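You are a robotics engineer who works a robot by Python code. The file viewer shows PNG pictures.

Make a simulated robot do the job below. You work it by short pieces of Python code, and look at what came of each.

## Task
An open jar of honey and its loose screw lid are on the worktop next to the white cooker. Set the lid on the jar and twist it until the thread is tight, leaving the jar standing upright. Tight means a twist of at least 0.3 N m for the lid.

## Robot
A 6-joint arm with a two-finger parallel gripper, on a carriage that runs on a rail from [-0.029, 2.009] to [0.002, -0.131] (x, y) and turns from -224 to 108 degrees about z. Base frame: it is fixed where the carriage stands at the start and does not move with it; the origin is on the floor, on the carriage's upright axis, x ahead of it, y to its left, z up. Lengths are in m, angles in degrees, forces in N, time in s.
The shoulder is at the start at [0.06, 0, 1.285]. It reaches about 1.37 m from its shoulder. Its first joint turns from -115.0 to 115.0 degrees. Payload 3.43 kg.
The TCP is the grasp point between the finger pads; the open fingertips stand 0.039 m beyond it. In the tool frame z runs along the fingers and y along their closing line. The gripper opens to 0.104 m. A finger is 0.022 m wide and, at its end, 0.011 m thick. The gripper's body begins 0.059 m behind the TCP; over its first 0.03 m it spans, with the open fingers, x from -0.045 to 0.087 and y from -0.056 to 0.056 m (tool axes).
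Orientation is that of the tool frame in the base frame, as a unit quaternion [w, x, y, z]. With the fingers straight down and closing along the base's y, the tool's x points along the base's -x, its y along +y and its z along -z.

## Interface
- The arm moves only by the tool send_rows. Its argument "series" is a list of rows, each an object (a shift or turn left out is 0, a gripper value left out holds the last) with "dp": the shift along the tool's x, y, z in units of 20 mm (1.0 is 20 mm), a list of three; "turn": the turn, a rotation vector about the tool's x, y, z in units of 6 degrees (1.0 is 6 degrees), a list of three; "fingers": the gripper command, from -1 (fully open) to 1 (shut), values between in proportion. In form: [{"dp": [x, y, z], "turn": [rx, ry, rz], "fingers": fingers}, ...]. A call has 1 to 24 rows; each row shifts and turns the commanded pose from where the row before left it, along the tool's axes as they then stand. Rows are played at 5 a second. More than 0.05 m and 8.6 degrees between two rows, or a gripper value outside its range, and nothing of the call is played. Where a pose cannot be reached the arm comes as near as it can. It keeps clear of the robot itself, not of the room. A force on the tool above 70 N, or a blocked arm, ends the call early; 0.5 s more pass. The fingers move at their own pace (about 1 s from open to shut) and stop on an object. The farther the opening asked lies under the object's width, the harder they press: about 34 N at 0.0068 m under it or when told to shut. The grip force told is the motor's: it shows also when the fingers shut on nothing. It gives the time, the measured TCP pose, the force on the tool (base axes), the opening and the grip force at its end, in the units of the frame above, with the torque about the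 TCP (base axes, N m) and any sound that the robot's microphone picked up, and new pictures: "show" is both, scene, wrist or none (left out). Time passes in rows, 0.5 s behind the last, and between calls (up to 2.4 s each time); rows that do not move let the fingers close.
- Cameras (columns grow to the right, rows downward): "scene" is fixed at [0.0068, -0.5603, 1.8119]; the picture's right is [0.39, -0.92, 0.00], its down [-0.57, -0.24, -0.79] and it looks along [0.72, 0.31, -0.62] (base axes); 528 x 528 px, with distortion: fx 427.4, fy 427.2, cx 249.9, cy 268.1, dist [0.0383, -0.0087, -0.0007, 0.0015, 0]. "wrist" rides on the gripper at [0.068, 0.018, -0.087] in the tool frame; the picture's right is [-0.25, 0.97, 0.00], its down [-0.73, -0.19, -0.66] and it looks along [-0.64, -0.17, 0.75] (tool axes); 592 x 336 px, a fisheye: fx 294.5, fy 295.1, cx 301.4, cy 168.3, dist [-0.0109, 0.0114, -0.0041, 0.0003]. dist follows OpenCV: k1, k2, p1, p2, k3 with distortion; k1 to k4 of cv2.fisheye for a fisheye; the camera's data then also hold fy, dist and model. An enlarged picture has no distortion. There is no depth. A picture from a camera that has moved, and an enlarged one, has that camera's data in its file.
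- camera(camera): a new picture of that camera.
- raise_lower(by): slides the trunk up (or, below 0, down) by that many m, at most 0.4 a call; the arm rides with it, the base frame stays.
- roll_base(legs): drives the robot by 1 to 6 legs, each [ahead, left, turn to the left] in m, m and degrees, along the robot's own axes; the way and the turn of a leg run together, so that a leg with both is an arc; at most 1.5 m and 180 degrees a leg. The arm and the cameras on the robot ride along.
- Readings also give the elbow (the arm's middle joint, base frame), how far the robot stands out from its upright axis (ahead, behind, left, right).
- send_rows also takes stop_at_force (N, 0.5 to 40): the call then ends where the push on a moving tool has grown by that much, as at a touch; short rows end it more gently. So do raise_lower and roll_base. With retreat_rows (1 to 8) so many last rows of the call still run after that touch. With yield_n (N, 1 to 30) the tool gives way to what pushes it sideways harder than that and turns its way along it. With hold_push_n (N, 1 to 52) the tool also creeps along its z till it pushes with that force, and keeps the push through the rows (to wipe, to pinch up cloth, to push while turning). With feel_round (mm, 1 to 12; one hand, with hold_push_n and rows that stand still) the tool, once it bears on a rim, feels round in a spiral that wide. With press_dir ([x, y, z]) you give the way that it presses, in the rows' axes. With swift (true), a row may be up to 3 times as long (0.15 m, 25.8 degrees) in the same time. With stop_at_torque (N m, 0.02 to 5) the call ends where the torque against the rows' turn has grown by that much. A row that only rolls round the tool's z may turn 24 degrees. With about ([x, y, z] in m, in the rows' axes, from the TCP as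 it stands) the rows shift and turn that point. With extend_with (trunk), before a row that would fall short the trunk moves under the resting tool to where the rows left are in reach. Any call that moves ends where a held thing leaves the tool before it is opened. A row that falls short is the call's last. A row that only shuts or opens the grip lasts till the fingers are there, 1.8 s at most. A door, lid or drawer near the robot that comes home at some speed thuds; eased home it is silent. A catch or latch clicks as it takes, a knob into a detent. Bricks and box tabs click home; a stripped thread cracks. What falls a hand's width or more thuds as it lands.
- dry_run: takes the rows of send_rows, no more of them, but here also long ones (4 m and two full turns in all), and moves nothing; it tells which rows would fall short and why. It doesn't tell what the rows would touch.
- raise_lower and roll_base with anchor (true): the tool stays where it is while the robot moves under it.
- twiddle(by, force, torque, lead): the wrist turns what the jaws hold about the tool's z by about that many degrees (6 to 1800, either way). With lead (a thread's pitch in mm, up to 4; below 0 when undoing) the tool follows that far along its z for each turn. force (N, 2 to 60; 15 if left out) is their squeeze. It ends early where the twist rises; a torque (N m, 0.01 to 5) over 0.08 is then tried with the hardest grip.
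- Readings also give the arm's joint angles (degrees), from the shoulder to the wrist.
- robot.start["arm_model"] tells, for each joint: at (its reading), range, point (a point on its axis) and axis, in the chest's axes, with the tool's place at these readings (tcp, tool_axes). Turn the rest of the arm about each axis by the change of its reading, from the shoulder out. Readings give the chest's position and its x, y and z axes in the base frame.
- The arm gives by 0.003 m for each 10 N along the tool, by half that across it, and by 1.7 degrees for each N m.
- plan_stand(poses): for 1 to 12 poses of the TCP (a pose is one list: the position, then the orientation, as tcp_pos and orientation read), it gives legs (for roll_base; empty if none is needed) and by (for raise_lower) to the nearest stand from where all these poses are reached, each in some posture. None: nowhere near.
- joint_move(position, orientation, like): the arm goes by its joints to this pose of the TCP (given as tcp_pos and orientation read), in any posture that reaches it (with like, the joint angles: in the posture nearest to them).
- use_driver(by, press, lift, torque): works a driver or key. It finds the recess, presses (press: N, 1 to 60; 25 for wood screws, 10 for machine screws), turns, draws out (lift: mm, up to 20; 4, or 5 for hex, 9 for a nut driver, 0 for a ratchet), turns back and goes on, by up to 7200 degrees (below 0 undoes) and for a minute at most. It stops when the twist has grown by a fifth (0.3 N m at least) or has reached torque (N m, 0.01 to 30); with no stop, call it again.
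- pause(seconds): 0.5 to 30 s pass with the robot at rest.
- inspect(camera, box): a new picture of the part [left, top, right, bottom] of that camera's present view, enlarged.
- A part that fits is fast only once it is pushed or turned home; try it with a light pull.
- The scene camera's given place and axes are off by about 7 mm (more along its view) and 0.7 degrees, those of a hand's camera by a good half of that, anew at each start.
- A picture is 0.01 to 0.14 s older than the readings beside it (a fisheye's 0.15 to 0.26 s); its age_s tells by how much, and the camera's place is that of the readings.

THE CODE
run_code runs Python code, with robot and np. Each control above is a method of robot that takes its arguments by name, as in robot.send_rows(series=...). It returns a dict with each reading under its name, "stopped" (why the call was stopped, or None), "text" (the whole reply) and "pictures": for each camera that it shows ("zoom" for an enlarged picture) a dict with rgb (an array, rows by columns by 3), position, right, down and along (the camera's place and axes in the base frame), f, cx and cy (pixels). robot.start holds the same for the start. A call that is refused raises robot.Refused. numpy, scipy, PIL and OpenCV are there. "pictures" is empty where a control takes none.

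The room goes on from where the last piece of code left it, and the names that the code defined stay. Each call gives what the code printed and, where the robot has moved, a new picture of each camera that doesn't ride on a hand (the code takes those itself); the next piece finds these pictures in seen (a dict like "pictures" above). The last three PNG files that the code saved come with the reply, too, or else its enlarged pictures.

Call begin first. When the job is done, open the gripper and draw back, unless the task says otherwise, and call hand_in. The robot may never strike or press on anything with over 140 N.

Request:
begin()

```text
The code runs in /workdir/runs/start0.
time_s: 0.0
tcp_pos: [0.3964, -0.0162, 1.403]
orientation: [-0.001, 0.028, 1.0, 0.0]
wrist_force: [0.7, -0.1, -1.1]
wrist_torque: [0.0, 0.01, 0.01]
width: 0.1038
grip_force: 0.1
joint angles: [3.0, -0.3, 0.0, 146.7, 0.0, 33.6, 0.2]
elbow: [0.1036, -0.0025, 1.9776]
trunk travel left (down, up): [-0.9, 0.09]
robot x, y, heading: [0.0035, 0.0016, -0.1]
stands out: [0.457, 0.304, 2.241, 0.363]
chest position: [-0.0002, -0.0005, 1.2839]
chest axes: [[1.0, 0.0, 0.0], [0.0, 1.0, 0.0], [0.0, 0.0, 1.0]]
at 0 s; pictures: scene
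```

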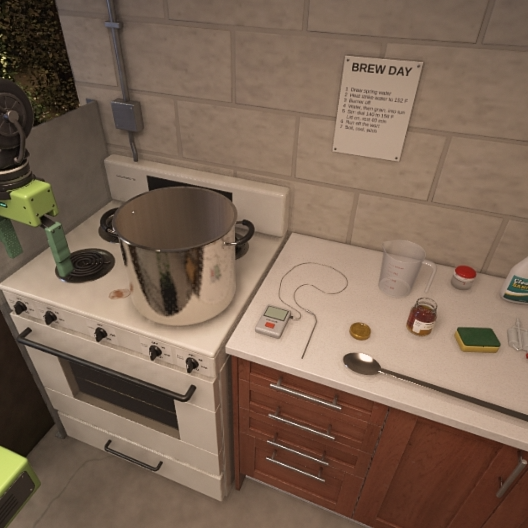

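```python
print({k:v for k,v in robot.start.items() if k not in('pictures',)})
for k,v in robot.start['pictures'].items(): print(k,{a:b for a,b in v.items() if a!='rgb'})
r=robot.inspect(camera='scene',box=[330,260,470,400])
print({a:b for a,b in r['pictures']['zoom'].items() if a!='rgb'})
r2=robot.camera(camera='wrist')
from PIL import Image
Image.fromarray(r['pictures']['zoom']['rgb']).save('z.png')
Image.fromarray(r2['pictures']['wrist']['rgb']).save('w.png')
print({a:b for a,b in r2['pictures']['wrist'].items() if a!='rgb'})
```

```text
{'stopped': None, 'text': 'time_s: 0.0\ntcp_pos: [0.3964, -0.0162, 1.403]\norientation: [-0.001, 0.028, 1.0, 0.0]\nwrist_force: [0.7, -0.1, -1.1]\nwrist_torque: [0.0, 0.01, 0.01]\nwidth: 0.1038\ngrip_force: 0.1\njoint angles: [3.0, -0.3, 0.0, 146.7, 0.0, 33.6, 0.2]\nelbow: [0.1036, -0.0025, 1.9776]\ntrunk travel left (down, up): [-0.9, 0.09]\nrobot x, y, heading: [0.0035, 0.0016, -0.1]\nstands out: [0.457, 0.304, 2.241, 0.363]\nchest position: [-0.0002, -0.0005, 1.2839]\nchest axes: [[1.0, 0.0, 0.0], [0.0, 1.0, 0.0], [0.0, 0.0, 1.0]]', 'time_s': 0.0, 'tcp_pos': [0.3964, -0.0162, 1.403], 'orientation': [-0.001, 0.028, 1.0, 0.0], 'wrist_force': [0.7, -0.1, -1.1], 'wrist_torque': [0.0, 0.01, 0.01], 'width': 0.1038, 'grip_force': 0.1, 'joint angles': [3.0, -0.3, 0.0, 146.7, 0.0, 33.6, 0.2], 'elbow': [0.1036, -0.0025, 1.9776], 'trunk travel left (down, up)': [-0.9, 0.09], 'robot x, y, heading': [0.0035, 0.0016, -0.1], 'stands out': [0.457, 0.304, 2.241, 0.363], 'chest position': [-0.0002, -0.0005, 1.2839], 'chest axes': [[1.0, 0.0, 0.0], [0.0, 1.0, 0.0], [0.0, 0.0, 1.0]], 'arm_model': {'at': [2.98, -0.26, 0.0, 146.68, 0.03, 33.6, 0.2], 'range': [[-112.0, 112.0], [-18.0, 155.0], [0.0, 0.0], [2.0, 147.0], [-164.0, 164.0], [-115.0, 115.0], [-172.0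, 172.0]], 'point': [[0.06, 0.0, -0.1], [0.06, 0.0, 0.0], [0.0591, 0.0, 0.207], [0.1033, -0.0023, 0.6902], [0.2232, -0.0085, 0.5932], [0.3959, -0.0175, 0.3326], [0.3959, -0.0175, 0.2626]], 'axis': [[0.0, 0.0, -1.0], [0.0521, 0.9986, 0.0], [0.0, 0.0, 0.0], [0.0521, 0.9986, 0.0], [0.5523, -0.0288, -0.8331], [0.0525, 0.9986, 0.0003], [-0.0004, 0.0003, -1.0]], 'slides': [False, False, False, False, False, False, False], 'tcp': [0.3959, -0.0174, 0.1181], 'tool_axes': [[-0.9984, 0.056, 0.0004], [0.056, 0.9984, 0.0003], [-0.0004, 0.0003, -1.0]]}}
scene {'position': array([ 0.0068, -0.5603,  1.8119]), 'right': array([ 0.392, -0.92 ,  0.   ]), 'down': array([-0.5687, -0.2423, -0.786 ]), 'along': array([ 0.7231,  0.3081, -0.6182]), 'f': 427.4, 'cx': 249.9, 'cy': 268.1, 'fy': 427.2, 'dist': array([ 0.0383, -0.0087, -0.0007,  0.0015,  0.    ]), 'model': 'radial', 'age_s': 0.087}
wrist {'position': array([0.3281, 0.0026, 1.4905]), 'right': array([3.071e-01, 9.517e-01, 1.000e-04]), 'down': array([ 0.7177, -0.2317,  0.6566]), 'along': array([ 0.6249, -0.2016, -0.7542]), 'f': 294.5, 'cx': 301.4, 'cy': 168.3, 'fy': 295.1, 'dist': array([-0.0109,  0.0114, -0.0041,  0.0003]), 'model': 'fisheye', 'age_s': 0.199}
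{'position': array([ 0.0068, -0.5603,  1.8119]), 'right': array([ 0.392, -0.92 ,  0.   ]), 'down': array([-0.5687, -0.2423, -0.786 ]), 'along': array([ 0.7231,  0.3081, -0.6182]), 'f': 1618.6, 'cx': -298.9, 'cy': 30.4, 'age_s': 0.087}
{'position': array([0.3281, 0.0026, 1.4905]), 'right': array([3.071e-01, 9.517e-01, 1.000e-04]), 'down': array([ 0.7177, -0.2317,  0.6566]), 'along': array([ 0.6249, -0.2016, -0.7542]), 'f': 294.5, 'cx': 301.4, 'cy': 168.3, 'fy': 295.1, 'dist': array([-0.0109,  0.0114, -0.0041,  0.0003]), 'model': 'fisheye', 'age_s': 0.199}
at 0 s; pictures: z.png, w.png
```

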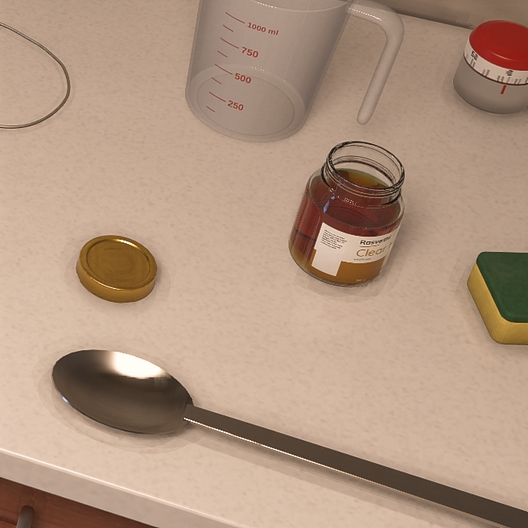

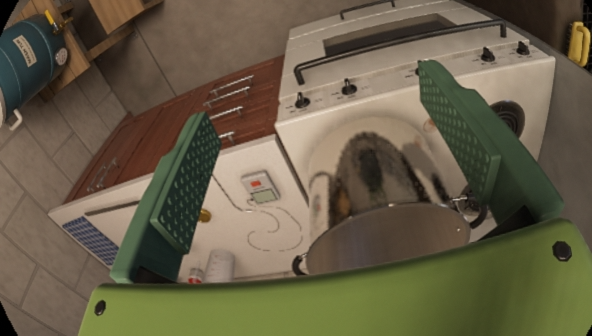

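```python
import cv2
from scipy.spatial.transform import Rotation as Rot
def ray(p,u,v):
    f=p['f']; fy=p.get('fy',f)
    K=np.array([[f,0,p['cx']],[0,fy,p['cy']],[0,0,1.]])
    pt=np.array([[[u,v]]],float)
    m=p.get('model')
    if m=='fisheye': x,y=cv2.fisheye.undistortPoints(pt,K,np.array(p['dist'],float))[0,0]
    elif m=='radial': x,y=cv2.undistortPoints(pt,K,np.array(p['dist'],float))[0,0]
    else: x,y=(u-p['cx'])/f,(v-p['cy'])/fy
    d=x*np.array(p['right'])+y*np.array(p['down'])+np.array(p['along'])
    return np.array(p['position']),d/np.linalg.norm(d)
def onz(p,u,v,z):
    o,d=ray(p,u,v); return o+d*(z-o[2])/d[2]
def proj(p,P):
    P=np.atleast_2d(P)-np.array(p['position'])
    c=np.stack([P@np.array(p['right']),P@np.array(p['down']),P@np.array(p['along'])],1)
    f=p['f']; fy=p.get('fy',f)
    K=np.array([[f,0,p['cx']],[0,fy,p['cy']],[0,0,1.]])
    m=p.get('model')
    if m=='fisheye': return cv2.fisheye.projectPoints(c[None].astype(float),np.zeros(3),np.zeros(3),K,np.array(p['dist'],float))[0][0]
    if m=='radial': return cv2.projectPoints(c.astype(float),np.zeros(3),np.zeros(3),K,np.array(p['dist'],float))[0][:,0]
    return np.stack([c[:,0]/c[:,2]*f+p['cx'],c[:,1]/c[:,2]*fy+p['cy']],1)
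def tri(rs):
    A=np.zeros((3,3));b=np.zeros(3)
    for o,d in rs:
        M=np.eye(3)-np.outer(d,d);A+=M;b+=M@o
    P=np.linalg.solve(A,b)
    return P,[np.linalg.norm(np.cross(P-o,d)) for o,d in rs]
Z0=r['pictures']['zoom'];W0=r2['pictures']['wrist'];S0=robot.start['pictures']['scene']
print(tri([ray(S0,271,325),ray(W0,257,184)]))
print(tri([ray(S0,360,329),ray(W0,203,215)]))
for z in (0.85,0.9,0.95):
    print(z,onz(Z0,117,265,z+.012),onz(Z0,343,255,z),onz(Z0,366,165,z+.08),onz(S0,226,347,z),onz(S0,291,233,z),onz(S0,527,441,z))
```

```text
(array([ 0.81551753, -0.27937151,  0.92882949]), [np.float64(0.004285051302987674), np.float64(0.004285051302987717)])
(array([ 0.9068296 , -0.51413378,  0.91579437]), [np.float64(0.008418628544553348), np.float64(0.008418628544553611)])
0.85 [ 0.96873298 -0.51283035  0.862     ] [ 1.06442824 -0.67982957  0.85      ] [ 1.08644691 -0.67637942  0.93      ] [ 0.75822053 -0.16352219  0.85      ] [ 1.40948464 -0.14401034  0.85      ] [ 0.77816192 -0.94501288  0.85      ]
0.9 [ 0.9180996  -0.51532902  0.912     ] [ 1.00945224 -0.67361637  0.9       ] [ 1.02523549 -0.66979821  0.98      ] [ 0.71916135 -0.18414688  0.9       ] [ 1.33657246 -0.16564927  0.9       ] [ 0.73806618 -0.92501533  0.9       ]
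0.95 [ 0.86746622 -0.51782768  0.962     ] [ 0.95447625 -0.66740317  0.95      ] [ 0.96402408 -0.66321699  1.03      ] [ 0.68010217 -0.20477157  0.95      ] [ 1.26366027 -0.18728819  0.95      ] [ 0.69797043 -0.90501778  0.95      ]
at 0 s; pictures: none, as the robot has not moved
```

```python
def Rdown(yaw,tilt=0):
    # yaw: heading (deg) of the tool's -x in the base frame
    R0=np.array([[-1,0,0],[0,1,0],[0,0,-1.]])
    return Rot.from_euler('z',yaw,degrees=True).as_matrix()@Rot.from_euler('y',tilt,degrees=True).as_matrix()@R0
def q_of(R):
    x,y,z,w=Rot.from_matrix(R).as_quat(); return [float(w),float(x),float(y),float(z)]
def R_of(q): return Rot.from_quat([q[1],q[2],q[3],q[0]]).as_matrix()
poses=[[0.92,-0.515,0.93]+q_of(Rdown(-28)),[1.02,-0.675,1.0]+q_of(Rdown(-28)),[1.02,-0.675,1.15]+q_of(Rdown(-28)),[1.02,-0.675,0.95]+q_of(Rdown(-28))]
print(robot.plan_stand(poses=poses))
print(onz(S0,185,310,0.92),onz(S0,175,215,1.2))
```

```text
{'stopped': None, 'text': 'legs: None\nby: None', 'legs': None, 'by': None, 'pictures': {}}
[ 0.78655538 -0.01637982  0.92      ] [0.85889443 0.02641416 1.2       ]
at 0 s; pictures: scene
```

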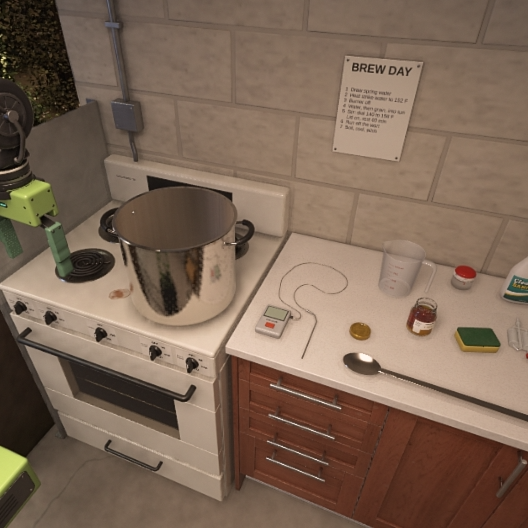

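```python
for P in ([0.92,-0.515,0.93],[1.02,-0.675,1.0],[1.0,-0.665,1.0],[0.97,-0.64,1.0],[0.94,-0.6,1.0]):
    for tilt in (0,-20):
        print(P,tilt,robot.plan_stand(poses=[P+q_of(Rdown(-28,tilt))])['text'].replace('\n',' '))
print(Rdown(-28,-20))
```

```text
[0.92, -0.515, 0.93] 0 legs: [[0.0018, -0.1268, 0.0], [0.0, 0.0, -15.0]] by: 0.0
[0.92, -0.515, 0.93] -20 legs: [[0.0, 0.0, -15.0]] by: -0.1
[1.02, -0.675, 1.0] 0 legs: None by: None
[1.02, -0.675, 1.0] -20 legs: [[0.0018, -0.1268, 0.0], [0.0, 0.0, -15.0]] by: 0.0
[1.0, -0.665, 1.0] 0 legs: [[0.0018, -0.1268, 0.0], [0.0, 0.0, -15.0]] by: 0.0
[1.0, -0.665, 1.0] -20 legs: [[0.0018, -0.1268, 0.0], [0.0, 0.0, -15.0]] by: 0.0
[0.97, -0.64, 1.0] 0 legs: [[0.0018, -0.1268, 0.0], [0.0, 0.0, -15.0]] by: 0.0
[0.97, -0.64, 1.0] -20 legs: [[0.0018, -0.1268, 0.0], [0.0, 0.0, -15.0]] by: 0.0
[0.94, -0.6, 1.0] 0 legs: [[0.0018, -0.1268, 0.0], [0.0, 0.0, -15.0]] by: 0.0
[0.94, -0.6, 1.0] -20 legs: [[0.0018, -0.1268, 0.0], [0.0, 0.0, -15.0]] by: 0.0
[[-0.82969934  0.46947156  0.30198586]
 [ 0.44115896  0.88294759 -0.16056873]
 [-0.34202014  0.         -0.93969262]]
at 0 s; pictures: scene
```

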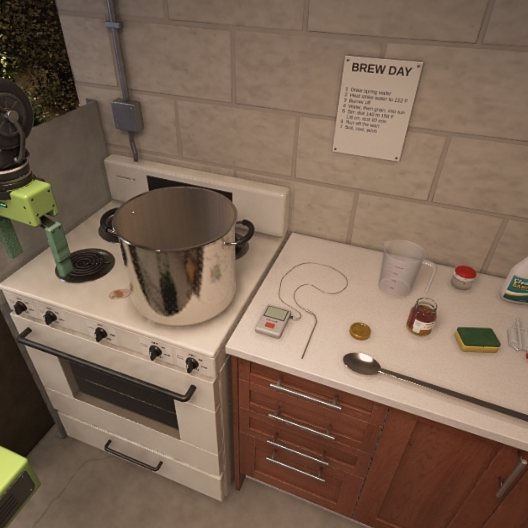

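```python
r=robot.roll_base(legs=[[0.0018,-0.1300,0.0],[0,0,-28]])
print(r['text'])
```

```text
time_s: 2.8
tcp_pos: [0.3428, -0.3286, 1.403]
orientation: [0.0, 0.27, 0.963, 0.001]
wrist_force: [-0.1, 0.2, 0.5]
wrist_torque: [-0.01, 0.0, 0.02]
width: 0.1038
grip_force: 0.1
joint angles: [3.0, -0.3, 0.0, 146.7, 0.1, 33.6, 0.2]
elbow: [0.0942, -0.1754, 1.9747]
trunk travel left (down, up): [-0.9, 0.09]
robot x, y, heading: [-0.0029, -0.1249, -28.0]
stands out: [0.457, 1.262, 2.136, 0.27]
chest position: [0.0024, -0.1265, 1.2856]
chest axes: [[0.8822, -0.4708, 0.0], [0.4708, 0.8822, 0.0], [0.0, 0.0, 1.0]]
at 3 s; pictures: scene
```

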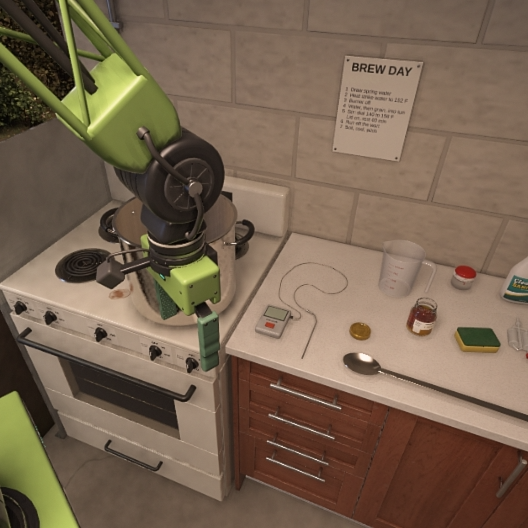

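```python
ST={'r':r}
def cur():
    r=ST['r']; return np.array(r['tcp_pos']),R_of(r['orientation'])
def mkrows(p0,R0,p1,R1,step=0.03,astep=6,fingers=None):
    rv=Rot.from_matrix(R0.T@R1).as_rotvec()
    n=int(max(1,np.ceil(np.linalg.norm(p1-p0)/step),np.ceil(np.degrees(np.linalg.norm(rv))/astep)))
    rows=[];R=R0.copy()
    for i in range(n):
        dp=R.T@((p1-p0)/n)/0.02
        row={'dp':[float(x) for x in dp],'turn':[float(x) for x in np.degrees(rv/n)/6]}
        if fingers is not None: row['fingers']=fingers
        rows.append(row); R=R@Rot.from_rotvec(rv/n).as_matrix()
    return rows
def brief(r):
    R=R_of(r['orientation'])
    yaw=np.degrees(np.arctan2(-R[1,0],-R[0,0]))
    print('t',r['time_s'],'p',r['tcp_pos'],'yaw %.1f'%yaw,'z',np.round(R[:,2],4),'F',r['wrist_force'],'T',r['wrist_torque'],'w',r['width'],'g',r['grip_force'],'j',r['joint angles'],'stop',r['stopped'])
    ex=[l for l in r['text'].split('\n') if l.split(':')[0] not in ('time_s','tcp_pos','orientation','wrist_force','wrist_torque','width','grip_force','joint angles','elbow','trunk travel left (down, up)','robot x, y, heading','stands out','chest position','chest axes')]
    if ex: print('   ',ex)
def send(rows,**k):
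    r=robot.send_rows(series=rows,**k); ST['r']=r; brief(r); return r
def move(p1,R1=None,step=0.03,astep=6,fingers=None,**k):
    p0,R0=cur()
    if R1 is None: R1=R0
    rows=mkrows(p0,R0,np.array(p1,float),R1,step,astep,fingers)
    for i in range(0,len(rows),24):
        r=send(rows[i:i+24],**k)
        if r['stopped']: break
    return r
def dry(p1,R1):
    p0,R0=cur()
    return robot.dry_run(series=mkrows(p0,R0,np.array(p1,float),R1,0.2,30))['text']
def pic(cam,name=None,box=None):
    if box is None: p=robot.camera(camera=cam)['pictures'][cam]
    else: p=robot.inspect(camera=cam,box=box)['pictures']['zoom']
    if name: Image.fromarray(p['rgb']).save(name)
    return p
print(dry([0.85,-0.56,1.15],Rdown(-28)))
for P in ([1.0,-0.665,1.0],[1.02,-0.675,1.0],[1.03,-0.68,1.0],[1.02,-0.675,1.05]): print(P,dry(P,Rdown(-28)))
```

```text
every row is in reach
[1.0, -0.665, 1.0] every row is in reach
[1.02, -0.675, 1.0] every row is in reach
[1.03, -0.68, 1.0] every row is in reach
[1.02, -0.675, 1.05] every row is in reach
at 3 s; pictures: scene
```

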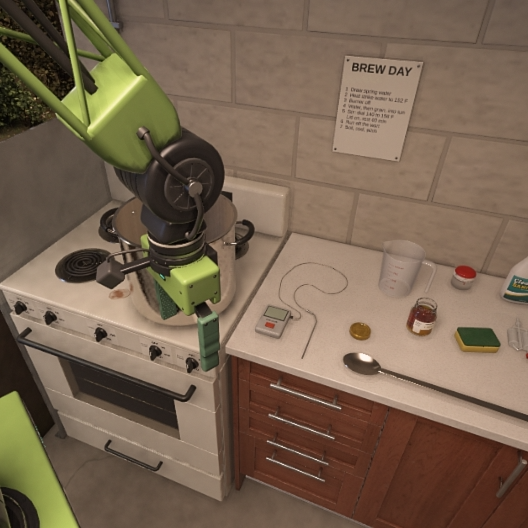

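```python
move([0.80,-0.53,1.20],Rdown(-28))
move([0.87,-0.56,1.10],Rdown(-28))
robot.pause(seconds=0.6)
W1=pic('wrist','w.png')
```

```text
t 6.8 p [0.8003, -0.5313, 1.1996] yaw -28.4 z [-0.0014  0.0024 -1.    ] F [0.1, 0.1, 0.2] T [0.01, -0.03, 0.01] w 0.1038 g 0.1 j [-1.3, 44.2, 0.0, 97.6, 0.2, 38.2, 1.4] stop None
    ["joints allow a turn about the tool's z of: [170.0, -170.0]"]
t 8.3 p [0.8698, -0.5606, 1.0996] yaw -27.9 z [ 0.0015 -0.0024 -1.    ] F [0.7, 0.3, 0.6] T [0.01, 0.04, -0.03] w 0.1038 g 0.0 j [-1.7, 54.5, 0.0, 87.4, -0.3, 37.8, 1.7] stop None
    ["joints allow a turn about the tool's z of: [170.0, -170.0]"]
at 9 s; pictures: scene, w.png
```

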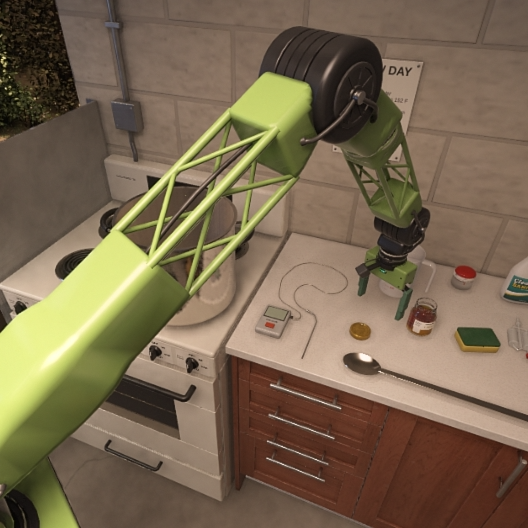

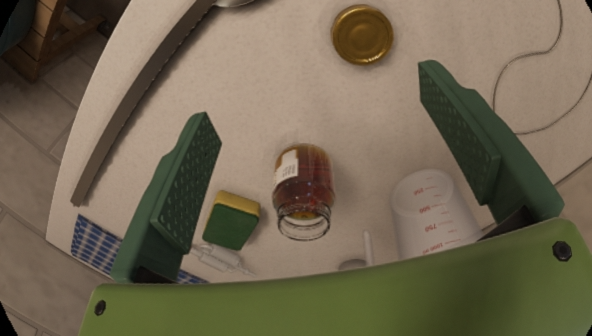

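```python
A_l=pic('wrist','a1.png',[312,0,412,100]); A_j=pic('wrist','a2.png',[245,135,365,255])
for p in (A_l,A_j): print({a:b for a,b in p.items() if a!='rgb'},p['rgb'].shape)
S_j=pic('scene','a3.png',[380,275,468,363])
```

```text
{'position': array([ 0.8165, -0.5122,  1.1856]), 'right': array([ 0.6758,  0.7371, -0.0028]), 'down': array([ 0.5543, -0.5057,  0.6611]), 'along': array([ 0.4858, -0.4483, -0.7503]), 'f': 1326.4, 'cx': -26.3, 'cy': 904.7, 'age_s': 0.225} (592, 592, 3)
{'position': array([ 0.8165, -0.5122,  1.1856]), 'right': array([ 0.6758,  0.7371, -0.0028]), 'down': array([ 0.5543, -0.5057,  0.6611]), 'along': array([ 0.4858, -0.4483, -0.7503]), 'f': 1387.5, 'cx': 277.5, 'cy': 162.2, 'age_s': 0.225} (592, 592, 3)
at 9 s; pictures: a1.png, a2.png, a3.png
```

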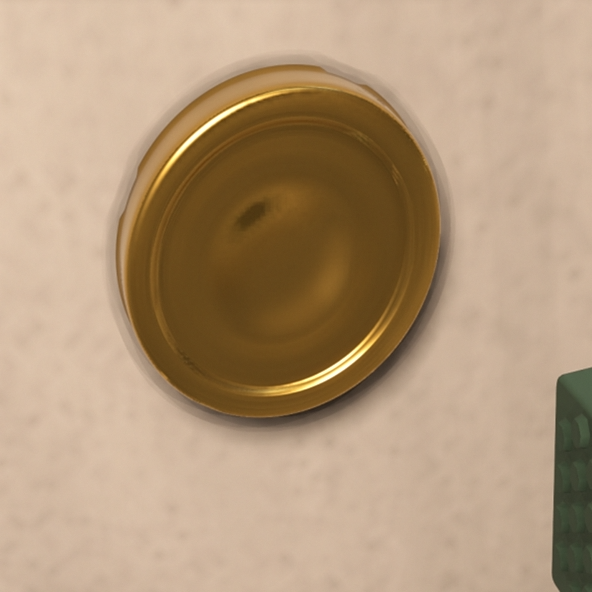

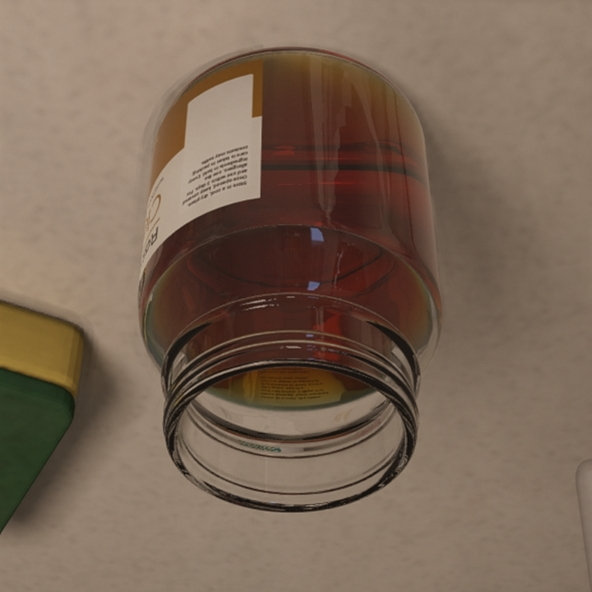

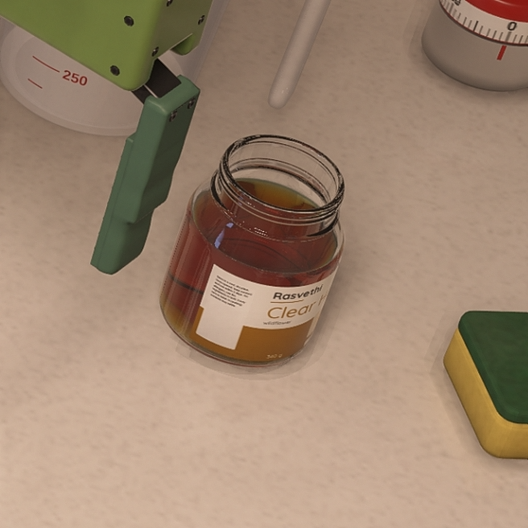

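```python
from scipy.optimize import least_squares
def fitcirc(obs,x0):
    def res(x):
        out=[]
        for p,pts in obs:
            for u,v in pts:
                P=onz(p,u,v,x[2]); out.append(np.hypot(P[0]-x[0],P[1]-x[1])-x[3])
        return np.array(out)*1000
    s=least_squares(res,x0); return s.x,np.round(s.fun,2)
rimA=[(163,430),(185,388),(230,367),(290,360),(350,368),(400,393),(418,432),(400,474),(350,504),(290,512),(230,503),(183,475)]
rimS=[(220,168),(233,144),(268,135),(310,145),(338,168),(345,190),(332,210),(297,213),(255,203),(228,186)]
print(fitcirc([(A_j,rimA),(S_j,rimS)],[1.02,-0.67,0.99,0.025]))
lidA=[(125,280),(135,220),(175,152),(230,107),(300,87),(370,101),(420,150),(440,225),(425,295),(380,362),(320,405),(260,417),(195,402),(145,355)]
lidZ=[(79,258),(88,242),(112,235),(140,243),(156,262),(150,281),(125,290),(95,281)]
print(fitcirc([(A_l,lidA),(Z0,lidZ)],[0.92,-0.515,0.92,0.025]))
print(onz(S0,403,242,1.06),onz(S0,397,284,0.9), onz(W1,423,190,0.9))
```

```text
(array([ 0.98758182, -0.66609567,  1.010083  ,  0.02627509]), array([-0.16,  0.15, -0.79, -1.63, -1.22, -0.18, -0.27, -0.38, -0.27,
       -0.71, -0.51, -0.56,  1.45, -0.13,  0.22,  0.86,  0.43,  0.49,
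        1.28, -0.74,  0.39,  2.28]))
(array([ 0.90693793, -0.51874069,  0.9267588 ,  0.02817254]), array([ 1.31,  0.7 , -0.26, -0.83, -1.36, -1.48, -1.54, -1.17, -0.95,
       -0.42,  0.67,  1.06,  1.56,  1.77,  3.2 ,  1.9 ,  0.66, -0.95,
       -2.3 , -2.86, -0.47,  1.76]))
[ 1.18906243 -0.56638739  1.06      ] [ 1.18459709 -0.58237367  0.9       ] [ 1.15378021 -0.57904282  0.9       ]
at 9 s; pictures: none, as the robot has not moved
```

```python
VIEWS=[]
def zoomat(P,half,name=None,cam='wrist'):
    w=pic(cam)
    u,v=proj(w,P)[0]
    H,Wd=w['rgb'].shape[:2]
    u=min(max(u,half),Wd-half); v=min(max(v,half),H-half)
    z=pic(cam,name,[int(u-half),int(v-half),int(u-half)+2*half,int(v-half)+2*half])
    z['tcp']=cur()
    return z
def settle(s=0.6):
    r=robot.pause(seconds=s); ST['r']=r; return r
A_l['tcp']=A_j['tcp']=cur()
JAR=np.array([0.99,-0.666,1.005]); LID=np.array([0.907,-0.519,0.925])
move([0.975,-0.655,1.09],Rdown(-28)); settle()
B_j=zoomat(JAR,70,'b1.png')
move([0.985,-0.64,1.09],Rdown(-98)); settle()
C_j=zoomat(JAR,70,'b2.png')
move([0.97,-0.68,1.09],Rdown(52),astep=8); settle()
D_j=zoomat(JAR,70,'b3.png')
```

```text
t 10.5 p [0.9742, -0.6517, 1.0902] yaw -27.8 z [-0.0029 -0.0034 -1.    ] F [0.5, 0.7, -0.6] T [0.02, -0.01, 0.0] w 0.1038 g 0.1 j [0.3, 65.0, 0.0, 60.6, -0.2, 54.4, -0.4] stop None
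    ["joints allow a turn about the tool's z of: [170.0, -170.0]"]
t 14.0 p [0.986, -0.6394, 1.0895] yaw -97.9 z [ 0.0013 -0.0015 -1.    ] F [-0.6, -0.1, 0.3] T [0.0, -0.01, 0.01] w 0.1038 g 0.0 j [-0.6, 65.4, 0.0, 59.7, 0.1, 54.8, 70.4] stop None
    ["joints allow a turn about the tool's z of: [100.0, -240.0]"]
t 18.8 p [0.9694, -0.6788, 1.0904] yaw 52.1 z [-0.0044  0.009  -1.    ] F [-0.2, 0.2, -0.1] T [0.0, -0.01, 0.01] w 0.1038 g 0.1 j [1.8, 66.0, 0.0, 57.9, 0.2, 56.4, -82.0] stop None
    ["joints allow a turn about the tool's z of: [250.0, -90.0]"]
at 19 s; pictures: scene, b1.png, b2.png, b3.png
```

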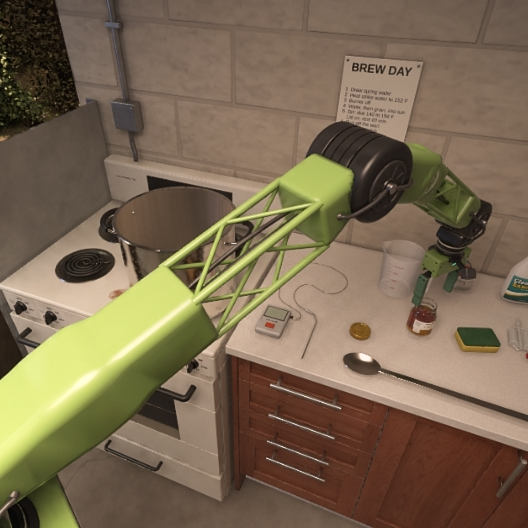

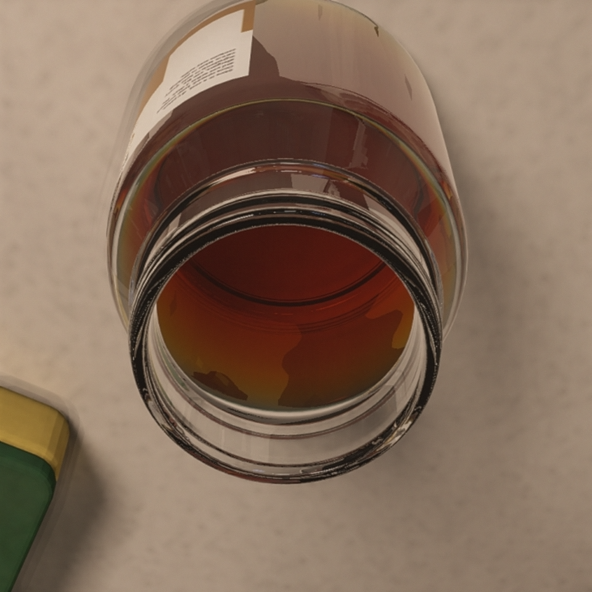

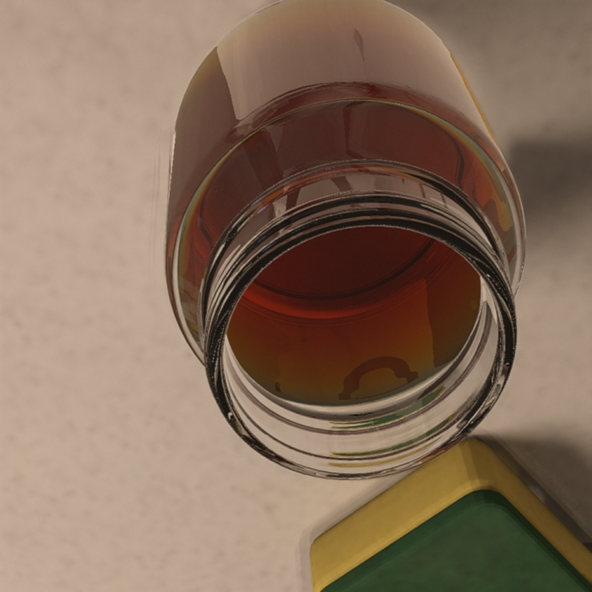

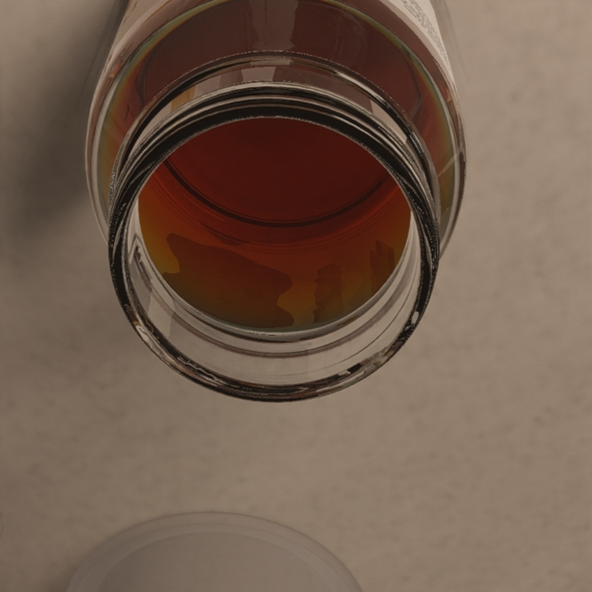

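```python
from scipy.ndimage import map_coordinates, gaussian_filter
def refine(p,pts,sign,rad=5,cen=None):
    g=gaussian_filter(p['rgb'].astype(float).mean(2),0.8)
    pts=np.array(pts,float); c=np.array(cen,float)
    out=[]
    for q in pts:
        n=(q-c)/np.linalg.norm(q-c); s=np.arange(-rad,rad+.01,.25)
        val=map_coordinates(g,[q[1]+s*n[1],q[0]+s*n[0]],order=1)
        d=np.gradient(val)*sign; out.append(q+n*s[np.argmax(d)])
    return np.array(out)
obs={}
obs['A']=(A_j,[(183,414),(205,391),(245,375),(290,370),(335,375),(375,392),(398,414)],[(164,440),(183,478),(230,504),(290,513),(350,504),(400,475),(417,440)],(290,435))
obs['B']=(B_j,[(162,288),(180,265),(205,245),(245,229),(285,224),(325,229),(365,245),(398,275),(413,300)],[(130,355),(138,394),(165,437),(210,468),(250,481),(290,484),(335,477),(380,456),(415,420),(437,377),(442,345)],(286,345))
obs['C']=(C_j,[(232,312),(255,277),(290,248),(330,231),(370,226),(410,231),(450,248),(480,275)],[(206,375),(220,412),(255,450),(300,472),(345,479),(385,477),(490,410),(510,370),(517,330)],(360,345))
obs['D']=(D_j,[(143,187),(165,158),(200,133),(240,119),(275,116),(315,122),(355,139),(390,170),(408,200)],[(109,260),(118,303),(150,353),(195,386),(245,401),(290,402),(340,391),(385,363),(420,318),(438,265)],(274,250))
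OB=[]
for k,(p,inn,out,c) in obs.items():
    OB.append((p,np.array(inn,float),refine(p,out,1,4,c)))
def corr(p,c):
    # c: camera shift (3, tool axes) and turn (3, tool axes)
    t,R=p['tcp']; q=dict(p)
    dR=R@Rot.from_rotvec(c[3:6]).as_matrix()@R.T
    q['position']=np.array(p['position'])+R@c[:3]
    for k in('right','down','along'): q[k]=dR@np.array(p[k])
    return q
def res(x,prior=True):
    out=[]
    for p,inn,o in OB:
        q=corr(p,x[5:11])
        for pts,rr in((inn,x[3]),(o,x[4])):
            for u,v in pts:
                P=onz(q,u,v,x[2]); out.append((np.hypot(P[0]-x[0],P[1]-x[1])-rr)/0.0003)
    out+=list(x[5:8]/0.003)+list(x[8:11]/np.radians(0.4))
    return np.array(out)
s=least_squares(res,[0.99,-0.666,1.005,0.023,0.026,0,0,0,0,0,0],x_scale=0.001)
print(np.round(s.x,4),np.degrees(s.x[8:]),np.round(s.fun,1))
print(np.round(np.sqrt(np.diag(np.linalg.inv(s.jac.T@s.jac))),4))
```

```text
[ 9.9150e-01 -6.7880e-01  1.0087e+00  2.3800e-02  2.6400e-02 -8.0000e-04
 -7.9000e-03 -1.0000e-03 -4.0000e-03 -1.1500e-02  2.2000e-03] [-0.22903382 -0.65856918  0.12675103] [ 0.5  0.6 -1.2 -2.5 -2.  -1.3  0.  -0.2 -0.8 -1.4 -1.8 -0.5 -0.6  0.
 -1.4 -1.6 -1.7 -2.4 -2.5 -2.2 -1.4 -1.5 -1.5 -0.2  0.1  0.8  1.6  2.3
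  2.1  2.2  1.9  1.   0.5 -0.4  1.9  2.3  2.7  2.5  1.7  0.9  0.4  0.1
  2.3  0.4 -0.6 -1.1 -1.7 -0.7 -1.1 -0.7 -0.3 -0.6  0.2  0.7  1.2  1.5
  1.7  2.1  1.8  1.1 -0.4 -1.1 -1.1 -1.5 -1.1 -0.4  0.1  0.3  0.7  1.5
 -0.3 -2.6 -0.3 -0.6 -1.6  0.3]
[0.0001 0.0001 0.003  0.0001 0.0001 0.0003 0.0006 0.0029 0.0036 0.0024
 0.001 ]
at 19 s; pictures: none, as the robot has not moved
```

```python
JAR=np.array([0.9915,-0.6788,1.008]); CC=s.x[5:11].copy()
def zoomat(P,half,name=None,cam='wrist'):
    w=pic(cam); w['tcp']=cur()
    u,v=proj(corr(w,CC) if cam=='wrist' else w,P)[0]
    H,Wd=w['rgb'].shape[:2]
    u=min(max(u,half),Wd-half); v=min(max(v,half),H-half)
    z=pic(cam,name,[int(u-half),int(v-half),int(u-half)+2*half,int(v-half)+2*half])
    z['tcp']=cur()
    return z
move([0.9915,-0.6788,1.075],Rdown(62)); settle(1.0); brief(ST['r'])
E_j=zoomat(JAR,70,'b1.png')
move([0.9915,-0.6788,1.075],Rdown(-28),astep=8); settle(1.0); brief(ST['r'])
F_j=zoomat(JAR,70,'b2.png'); WF=pic('wrist'); WF['tcp']=cur()
move([0.9915,-0.6788,1.075],Rdown(-118),astep=8); settle(1.0); brief(ST['r'])
G_j=zoomat(JAR,70,'b3.png')
```

```text
t 20.2 p [0.9911, -0.6786, 1.0755] yaw 62.3 z [ 0.0024 -0.0079 -1.    ] F [0.5, -1.3, 0.6] T [0.0, 0.02, -0.03] w 0.1038 g 0.1 j [1.0, 68.6, 0.0, 53.5, -0.4, 57.7, -91.2] stop None
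    ["joints allow a turn about the tool's z of: [260.0, -80.0]"]
t 21.2 p [0.9911, -0.6791, 1.0752] yaw 62.3 z [ 0.0024 -0.0079 -1.    ] F [0.2, 0.3, -0.3] T [0.01, 0.01, 0.02] w 0.1038 g 0.0 j [1.1, 68.5, 0.0, 53.6, -0.4, 57.6, -91.1] stop None
    ['mean force: [-0.38, 0.16, 0.0]']
t 23.9 p [0.9925, -0.6804, 1.0739] yaw -28.4 z [-5.0e-04 -1.9e-03 -1.0e+00] F [0.2, -0.5, 0.1] T [-0.02, -0.04, 0.01] w 0.1038 g 0.1 j [1.2, 68.6, 0.0, 53.4, 0.0, 58.0, -1.0] stop None
    ["joints allow a turn about the tool's z of: [170.0, -170.0]"]
t 24.9 p [0.9925, -0.6804, 1.0739] yaw -28.1 z [ 0.  0. -1.] F [-0.4, -0.4, -1.0] T [0.04, 0.0, 0.0] w 0.1038 g 0.1 j [1.2, 68.6, 0.0, 53.4, 0.0, 58.0, -1.1] stop None
    ['mean force: [0.19, 0.02, 0.26]']
t 27.6 p [0.9909, -0.678, 1.0751] yaw -118.3 z [-2.7e-03  7.0e-04 -1.0e+00] F [0.2, 0.3, -0.5] T [0.0, 0.0, -0.02] w 0.1038 g 0.2 j [1.1, 68.5, 0.0, 53.7, 0.0, 58.0, 89.1] stop None
    ["joints allow a turn about the tool's z of: [80.0, -260.0]"]
t 28.6 p [0.991, -0.6781, 1.0749] yaw -118.2 z [-0.0038  0.0024 -1.    ] F [-0.1, 0.2, 0.5] T [-0.02, -0.02, -0.01] w 0.1038 g 0.0 j [1.1, 68.5, 0.0, 53.7, 0.0, 58.0, 88.9] stop None
    ['mean force: [-0.18, 0.15, -0.04]']
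at 29 s; pictures: scene, b1.png, b2.png, b3.png
```

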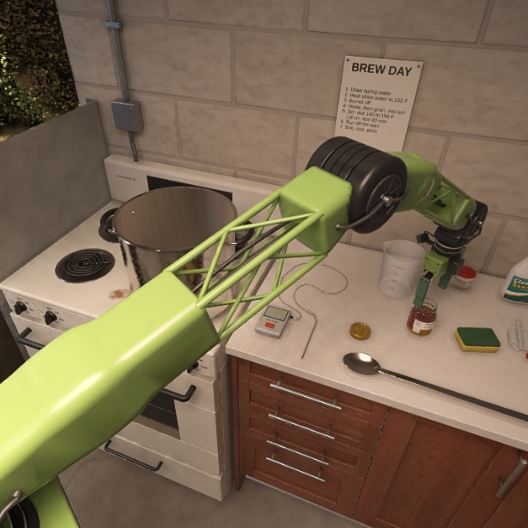

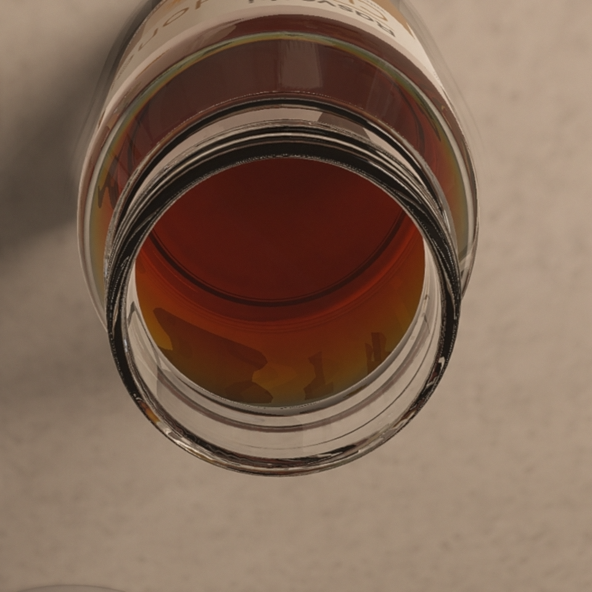

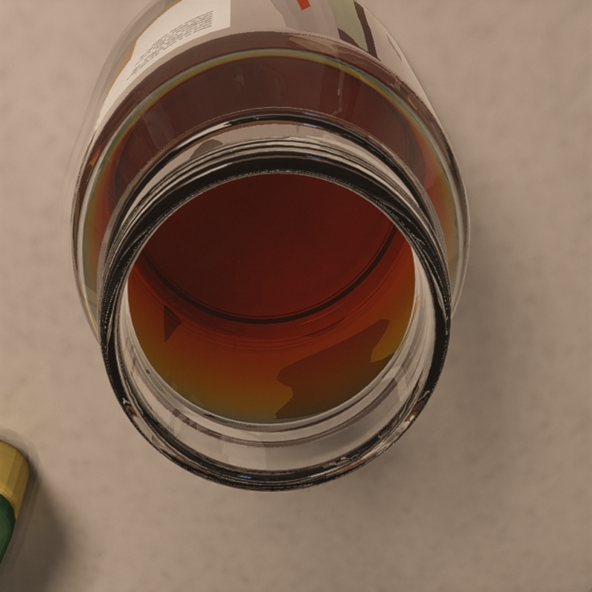

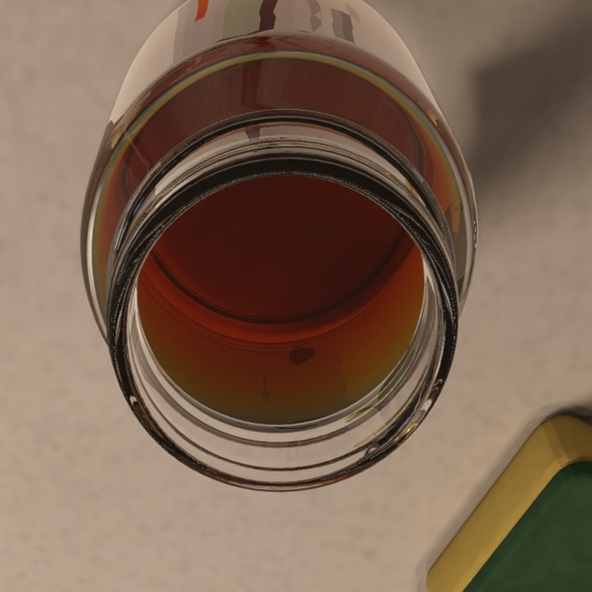

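```python
obs2={}
obs2['E']=(E_j,[(139,252),(158,217),(195,181),(240,161),(285,156),(330,163),(370,182),(402,213),(423,250)],[(107,330),(118,373),(150,421),(195,455),(245,473),(290,476),(340,467),(390,440),(430,398),(453,350)],(282,310))
obs2['F']=(F_j,[(131,265),(150,232),(187,197),(232,177),(277,171),(322,178),(362,198),(394,228),(414,262)],[(99,345),(110,388),(142,436),(187,470),(237,488),(282,491),(332,482),(382,455),(422,413),(445,365)],(274,326))
obs2['G']=(G_j,[(140,268),(159,234),(196,199),(241,179),(286,173),(331,180),(371,200),(403,230),(423,264)],[(109,345),(120,388),(152,436),(197,470),(247,488),(292,491),(342,481),(390,454),(430,412),(452,365)],(283,326))
for k,(p,inn,out,c) in obs2.items():
    OB.append((p,np.array(inn,float),refine(p,out,1,4,c)))
s=least_squares(res,s.x,x_scale=0.001)
print(np.round(s.x,4),np.degrees(s.x[8:]),np.round(s.fun,1))
print(np.round(np.sqrt(np.diag(np.linalg.inv(s.jac.T@s.jac))),4))
CC=s.x[5:11].copy()
for p,inn,o in OB:
    q=corr(p,CC)
    def r1(x):
        return [ (np.hypot(*(onz(q,u,v,x[2])[:2]-x[:2]))-rr)*1000 for pts,rr in((inn,s.x[3]),(o,s.x[4])) for u,v in pts]
    t=least_squares(r1,s.x[:3],x_scale=.001); t2=least_squares(lambda y:r1(np.r_[y,s.x[2]]),s.x[:2],x_scale=.001)
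    print(np.round(t.x,4),np.round(np.std(t.fun),2),np.round(t2.x,4))
fl=pic('wrist','b1.png',[140,95,260,215]); fr=pic('wrist','b2.png',[395,45,515,165])
from PIL import ImageDraw
for p,n,sg in((fl,'b1.png',-1),(fr,'b2.png',1)):
    p['tcp']=cur(); t,R=cur()
    im=Image.fromarray(p['rgb']); d=ImageDraw.Draw(im)
    for q,col in((p,'red'),(corr(p,CC),'yellow')):
        for xx in(-.011,.011):
            u,v=proj(q,t+R@np.array([xx,sg*.0519,.039]))[0]; d.ellipse([u-3,v-3,u+3,v+3],fill=col)
    im.save(n)
```

```text
[ 0.9912 -0.6793  1.0114  0.0239  0.0268 -0.0018 -0.0042 -0.0066  0.0098
 -0.0011  0.0102] [ 0.56341246 -0.06045103  0.58559176] [ 1.4  0.3 -2.5 -4.  -3.4 -2.4 -1.   0.6  1.  -0.1 -2.1 -2.5 -3.3 -2.5
 -3.1 -3.1 -2.7 -2.6 -1.8 -0.7  1.   1.7  2.  -3.1 -2.4 -1.1  0.2  1.4
  1.7  2.3  2.7  2.5  2.6  1.8  1.1  2.   3.1  3.7  3.6  3.5  3.5  3.4
 -0.2 -2.3 -3.3 -3.8 -4.2 -2.9 -1.2 -0.   1.1 -2.  -1.6 -1.1 -0.4  0.3
  1.1  2.2  2.7  2.6 -1.9 -1.8 -0.8 -0.5  0.2  1.1  1.6  1.9  2.   2.5
  0.1  1.4  2.6  2.6  2.   1.5  0.8 -0.7 -1.9 -0.4 -0.4 -1.  -0.7 -1.5
 -1.7 -1.4 -1.2 -0.8 -0.5  1.5  1.5  1.2  0.1 -0.7 -1.6 -2.8 -3.7 -4.4
  1.8  2.   2.4  2.1  1.7  1.3 -0.  -0.1 -1.3 -1.8  0.4  0.7  0.6 -0.1
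 -0.5 -1.  -1.7 -2.2 -2.5  2.1  1.6  2.1  2.2  2.3  2.2  1.7  0.7  0.3
 -0.5 -0.6 -1.4 -2.2  1.4 -0.2  1.5]
[0.     0.     0.0029 0.0001 0.0001 0.0002 0.0005 0.0028 0.0028 0.0019
 0.0008]
[ 0.994  -0.6826  1.0083] 0.34 [ 0.991  -0.6798]
[ 0.9921 -0.6791  1.0112] 0.11 [ 0.9921 -0.679 ]
[ 0.9917 -0.6783  1.0114] 0.1 [ 0.9917 -0.6783]
[ 0.9904 -0.6789  1.0122] 0.11 [ 0.9908 -0.6787]
[ 0.9911 -0.6797  1.0111] 0.23 [ 0.991  -0.6797]
[ 0.991  -0.6801  1.0112] 0.19 [ 0.9909 -0.6801]
[ 0.9908 -0.679   1.0122] 0.14 [ 0.9906 -0.6793]
at 29 s; pictures: b1.png, b2.png
```

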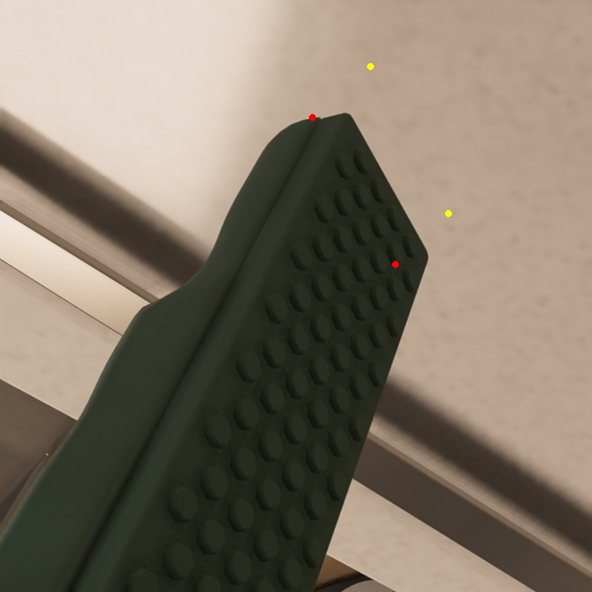

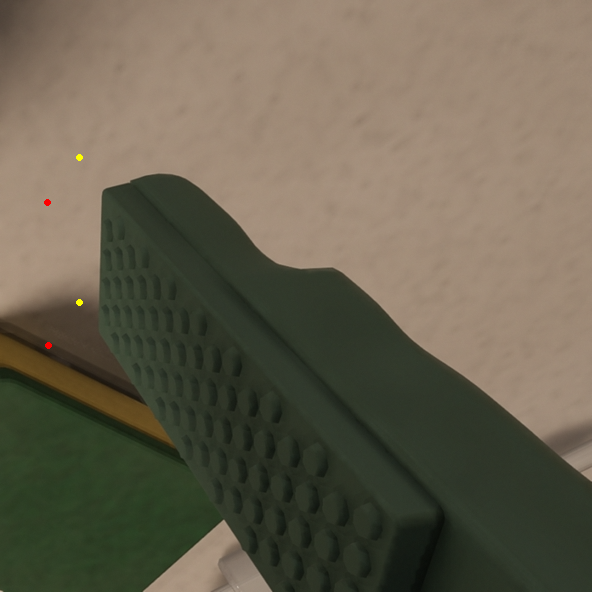

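```python
FT=[(fl,(347,111),(.011,-1)),(fl,(430,258),(-.011,-1)),(fr,(103,189),(.011,1)),(fr,(99,336),(-.011,1))]
def res2(x):
    out=[]
    for i,(p,inn,o) in enumerate(OB):
        q=corr(p,x[5:11]); dd=x[13+3*i:16+3*i]
        for pts,rr in((inn,x[3]),(o,x[4])):
            for u,v in pts:
                P=onz(q,u,v,x[2]+dd[2]); out.append((np.hypot(P[0]-x[0]-dd[0],P[1]-x[1]-dd[1])-rr)/0.0003)
        out+=list(dd/0.0006)
    for p,uv,(xx,sg) in FT:
        t,R=p['tcp']; out+=list((proj(corr(p,x[5:11]),t+R@np.array([xx,sg*(.0519+x[11]),.039+x[12]]))[0]-uv)/4)
    out+=list(x[5:8]/0.003)+list(x[8:11]/np.radians(0.4))+[x[11]/0.001,x[12]/0.0005]
    return np.array(out)
s2=least_squares(res2,np.r_[s.x,0,0,np.zeros(3*len(OB))],x_scale=0.001)
print(np.round(s2.x[:13],4),np.degrees(s2.x[8:11]),np.round(s2.fun[-16:],1),np.round(s2.x[13:].reshape(-1,3)*1000,1))
print(np.round(np.sqrt(np.diag(np.linalg.inv(s2.jac.T@s2.jac)))[:13],4))
CC=s2.x[5:11].copy(); JAR=s2.x[:3].copy()
move([0.96,-0.62,1.10],Rdown(-28),astep=8)
move([0.907,-0.53,1.02],Rdown(-28)); settle(1.0)
L1=zoomat([0.907,-0.53,0.925],65,'b1.png')
move([0.907,-0.53,1.02],Rdown(-108),astep=8); settle(1.0)
L2=zoomat([0.907,-0.53,0.925],65,'b2.png')
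move([0.907,-0.53,1.02],Rdown(32),astep=8); settle(1.0)
L3=zoomat([0.907,-0.53,0.925],65,'b3.png')
```

```text
[ 9.9120e-01 -6.7910e-01  1.0027e+00  2.3700e-02  2.6500e-02 -1.1000e-03
 -4.2000e-03  4.9000e-03  1.1500e-02 -9.3000e-03  7.5000e-03 -4.0000e-04
 -1.0000e-04] [ 0.65635025 -0.5344464   0.43052137] [-0.1 -0.7  0.3  0.4  0.1 -0.8  0.2  0.1 -0.4 -1.4  1.6  1.6 -1.3  1.1
 -0.4 -0.3] [[ 0.3 -0.4 -0.2]
 [ 0.8  0.4  0.1]
 [ 0.6  1.  -0.1]
 [-0.9  0.5  0.5]
 [-0.2 -0.7 -0.5]
 [-0.3 -0.9 -0.3]
 [-0.4  0.   0.4]]
[0.0003 0.0003 0.0009 0.0001 0.0001 0.0006 0.0006 0.0011 0.0032 0.0028
 0.003  0.0004 0.0005]
t 31.4 p [0.9596, -0.621, 1.0999] yaw -27.9 z [ 0.0082  0.     -1.    ] F [-0.2, -0.1, -0.1] T [-0.02, 0.0, 0.02] w 0.1038 g 0.1 j [-0.8, 61.8, 0.0, 67.5, 0.3, 50.2, 0.5] stop None
    ["joints allow a turn about the tool's z of: [170.0, -170.0]"]
t 32.9 p [0.9067, -0.5302, 1.0211] yaw -27.9 z [-0.001   0.0044 -1.    ] F [0.3, -0.4, -0.5] T [0.0, -0.01, -0.01] w 0.1038 g 0.1 j [-4.3, 60.8, 0.0, 83.5, 0.1, 35.9, 4.2] stop None
    ["joints allow a turn about the tool's z of: [160.0, -170.0]"]
t 36.4 p [0.9072, -0.53, 1.0194] yaw -108.2 z [-0.0032 -0.0023 -1.    ] F [-0.5, 0.9, 0.1] T [-0.01, 0.01, 0.01] w 0.1038 g 0.1 j [-4.4, 60.8, 0.0, 83.6, -0.4, 35.6, 84.9] stop None
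    ["joints allow a turn about the tool's z of: [80.0, -250.0]"]
t 41.3 p [0.9068, -0.5298, 1.0197] yaw 32.3 z [ 6.0e-04 -1.9e-03 -1.0e+00] F [-0.2, 0.3, -0.3] T [-0.01, 0.02, -0.04] w 0.1038 g 0.1 j [-4.4, 60.7, 0.0, 83.6, -0.2, 35.5, -55.8] stop None
    ["joints allow a turn about the tool's z of: [220.0, -110.0]"]
at 42 s; pictures: scene, b1.png, b2.png, b3.png
```

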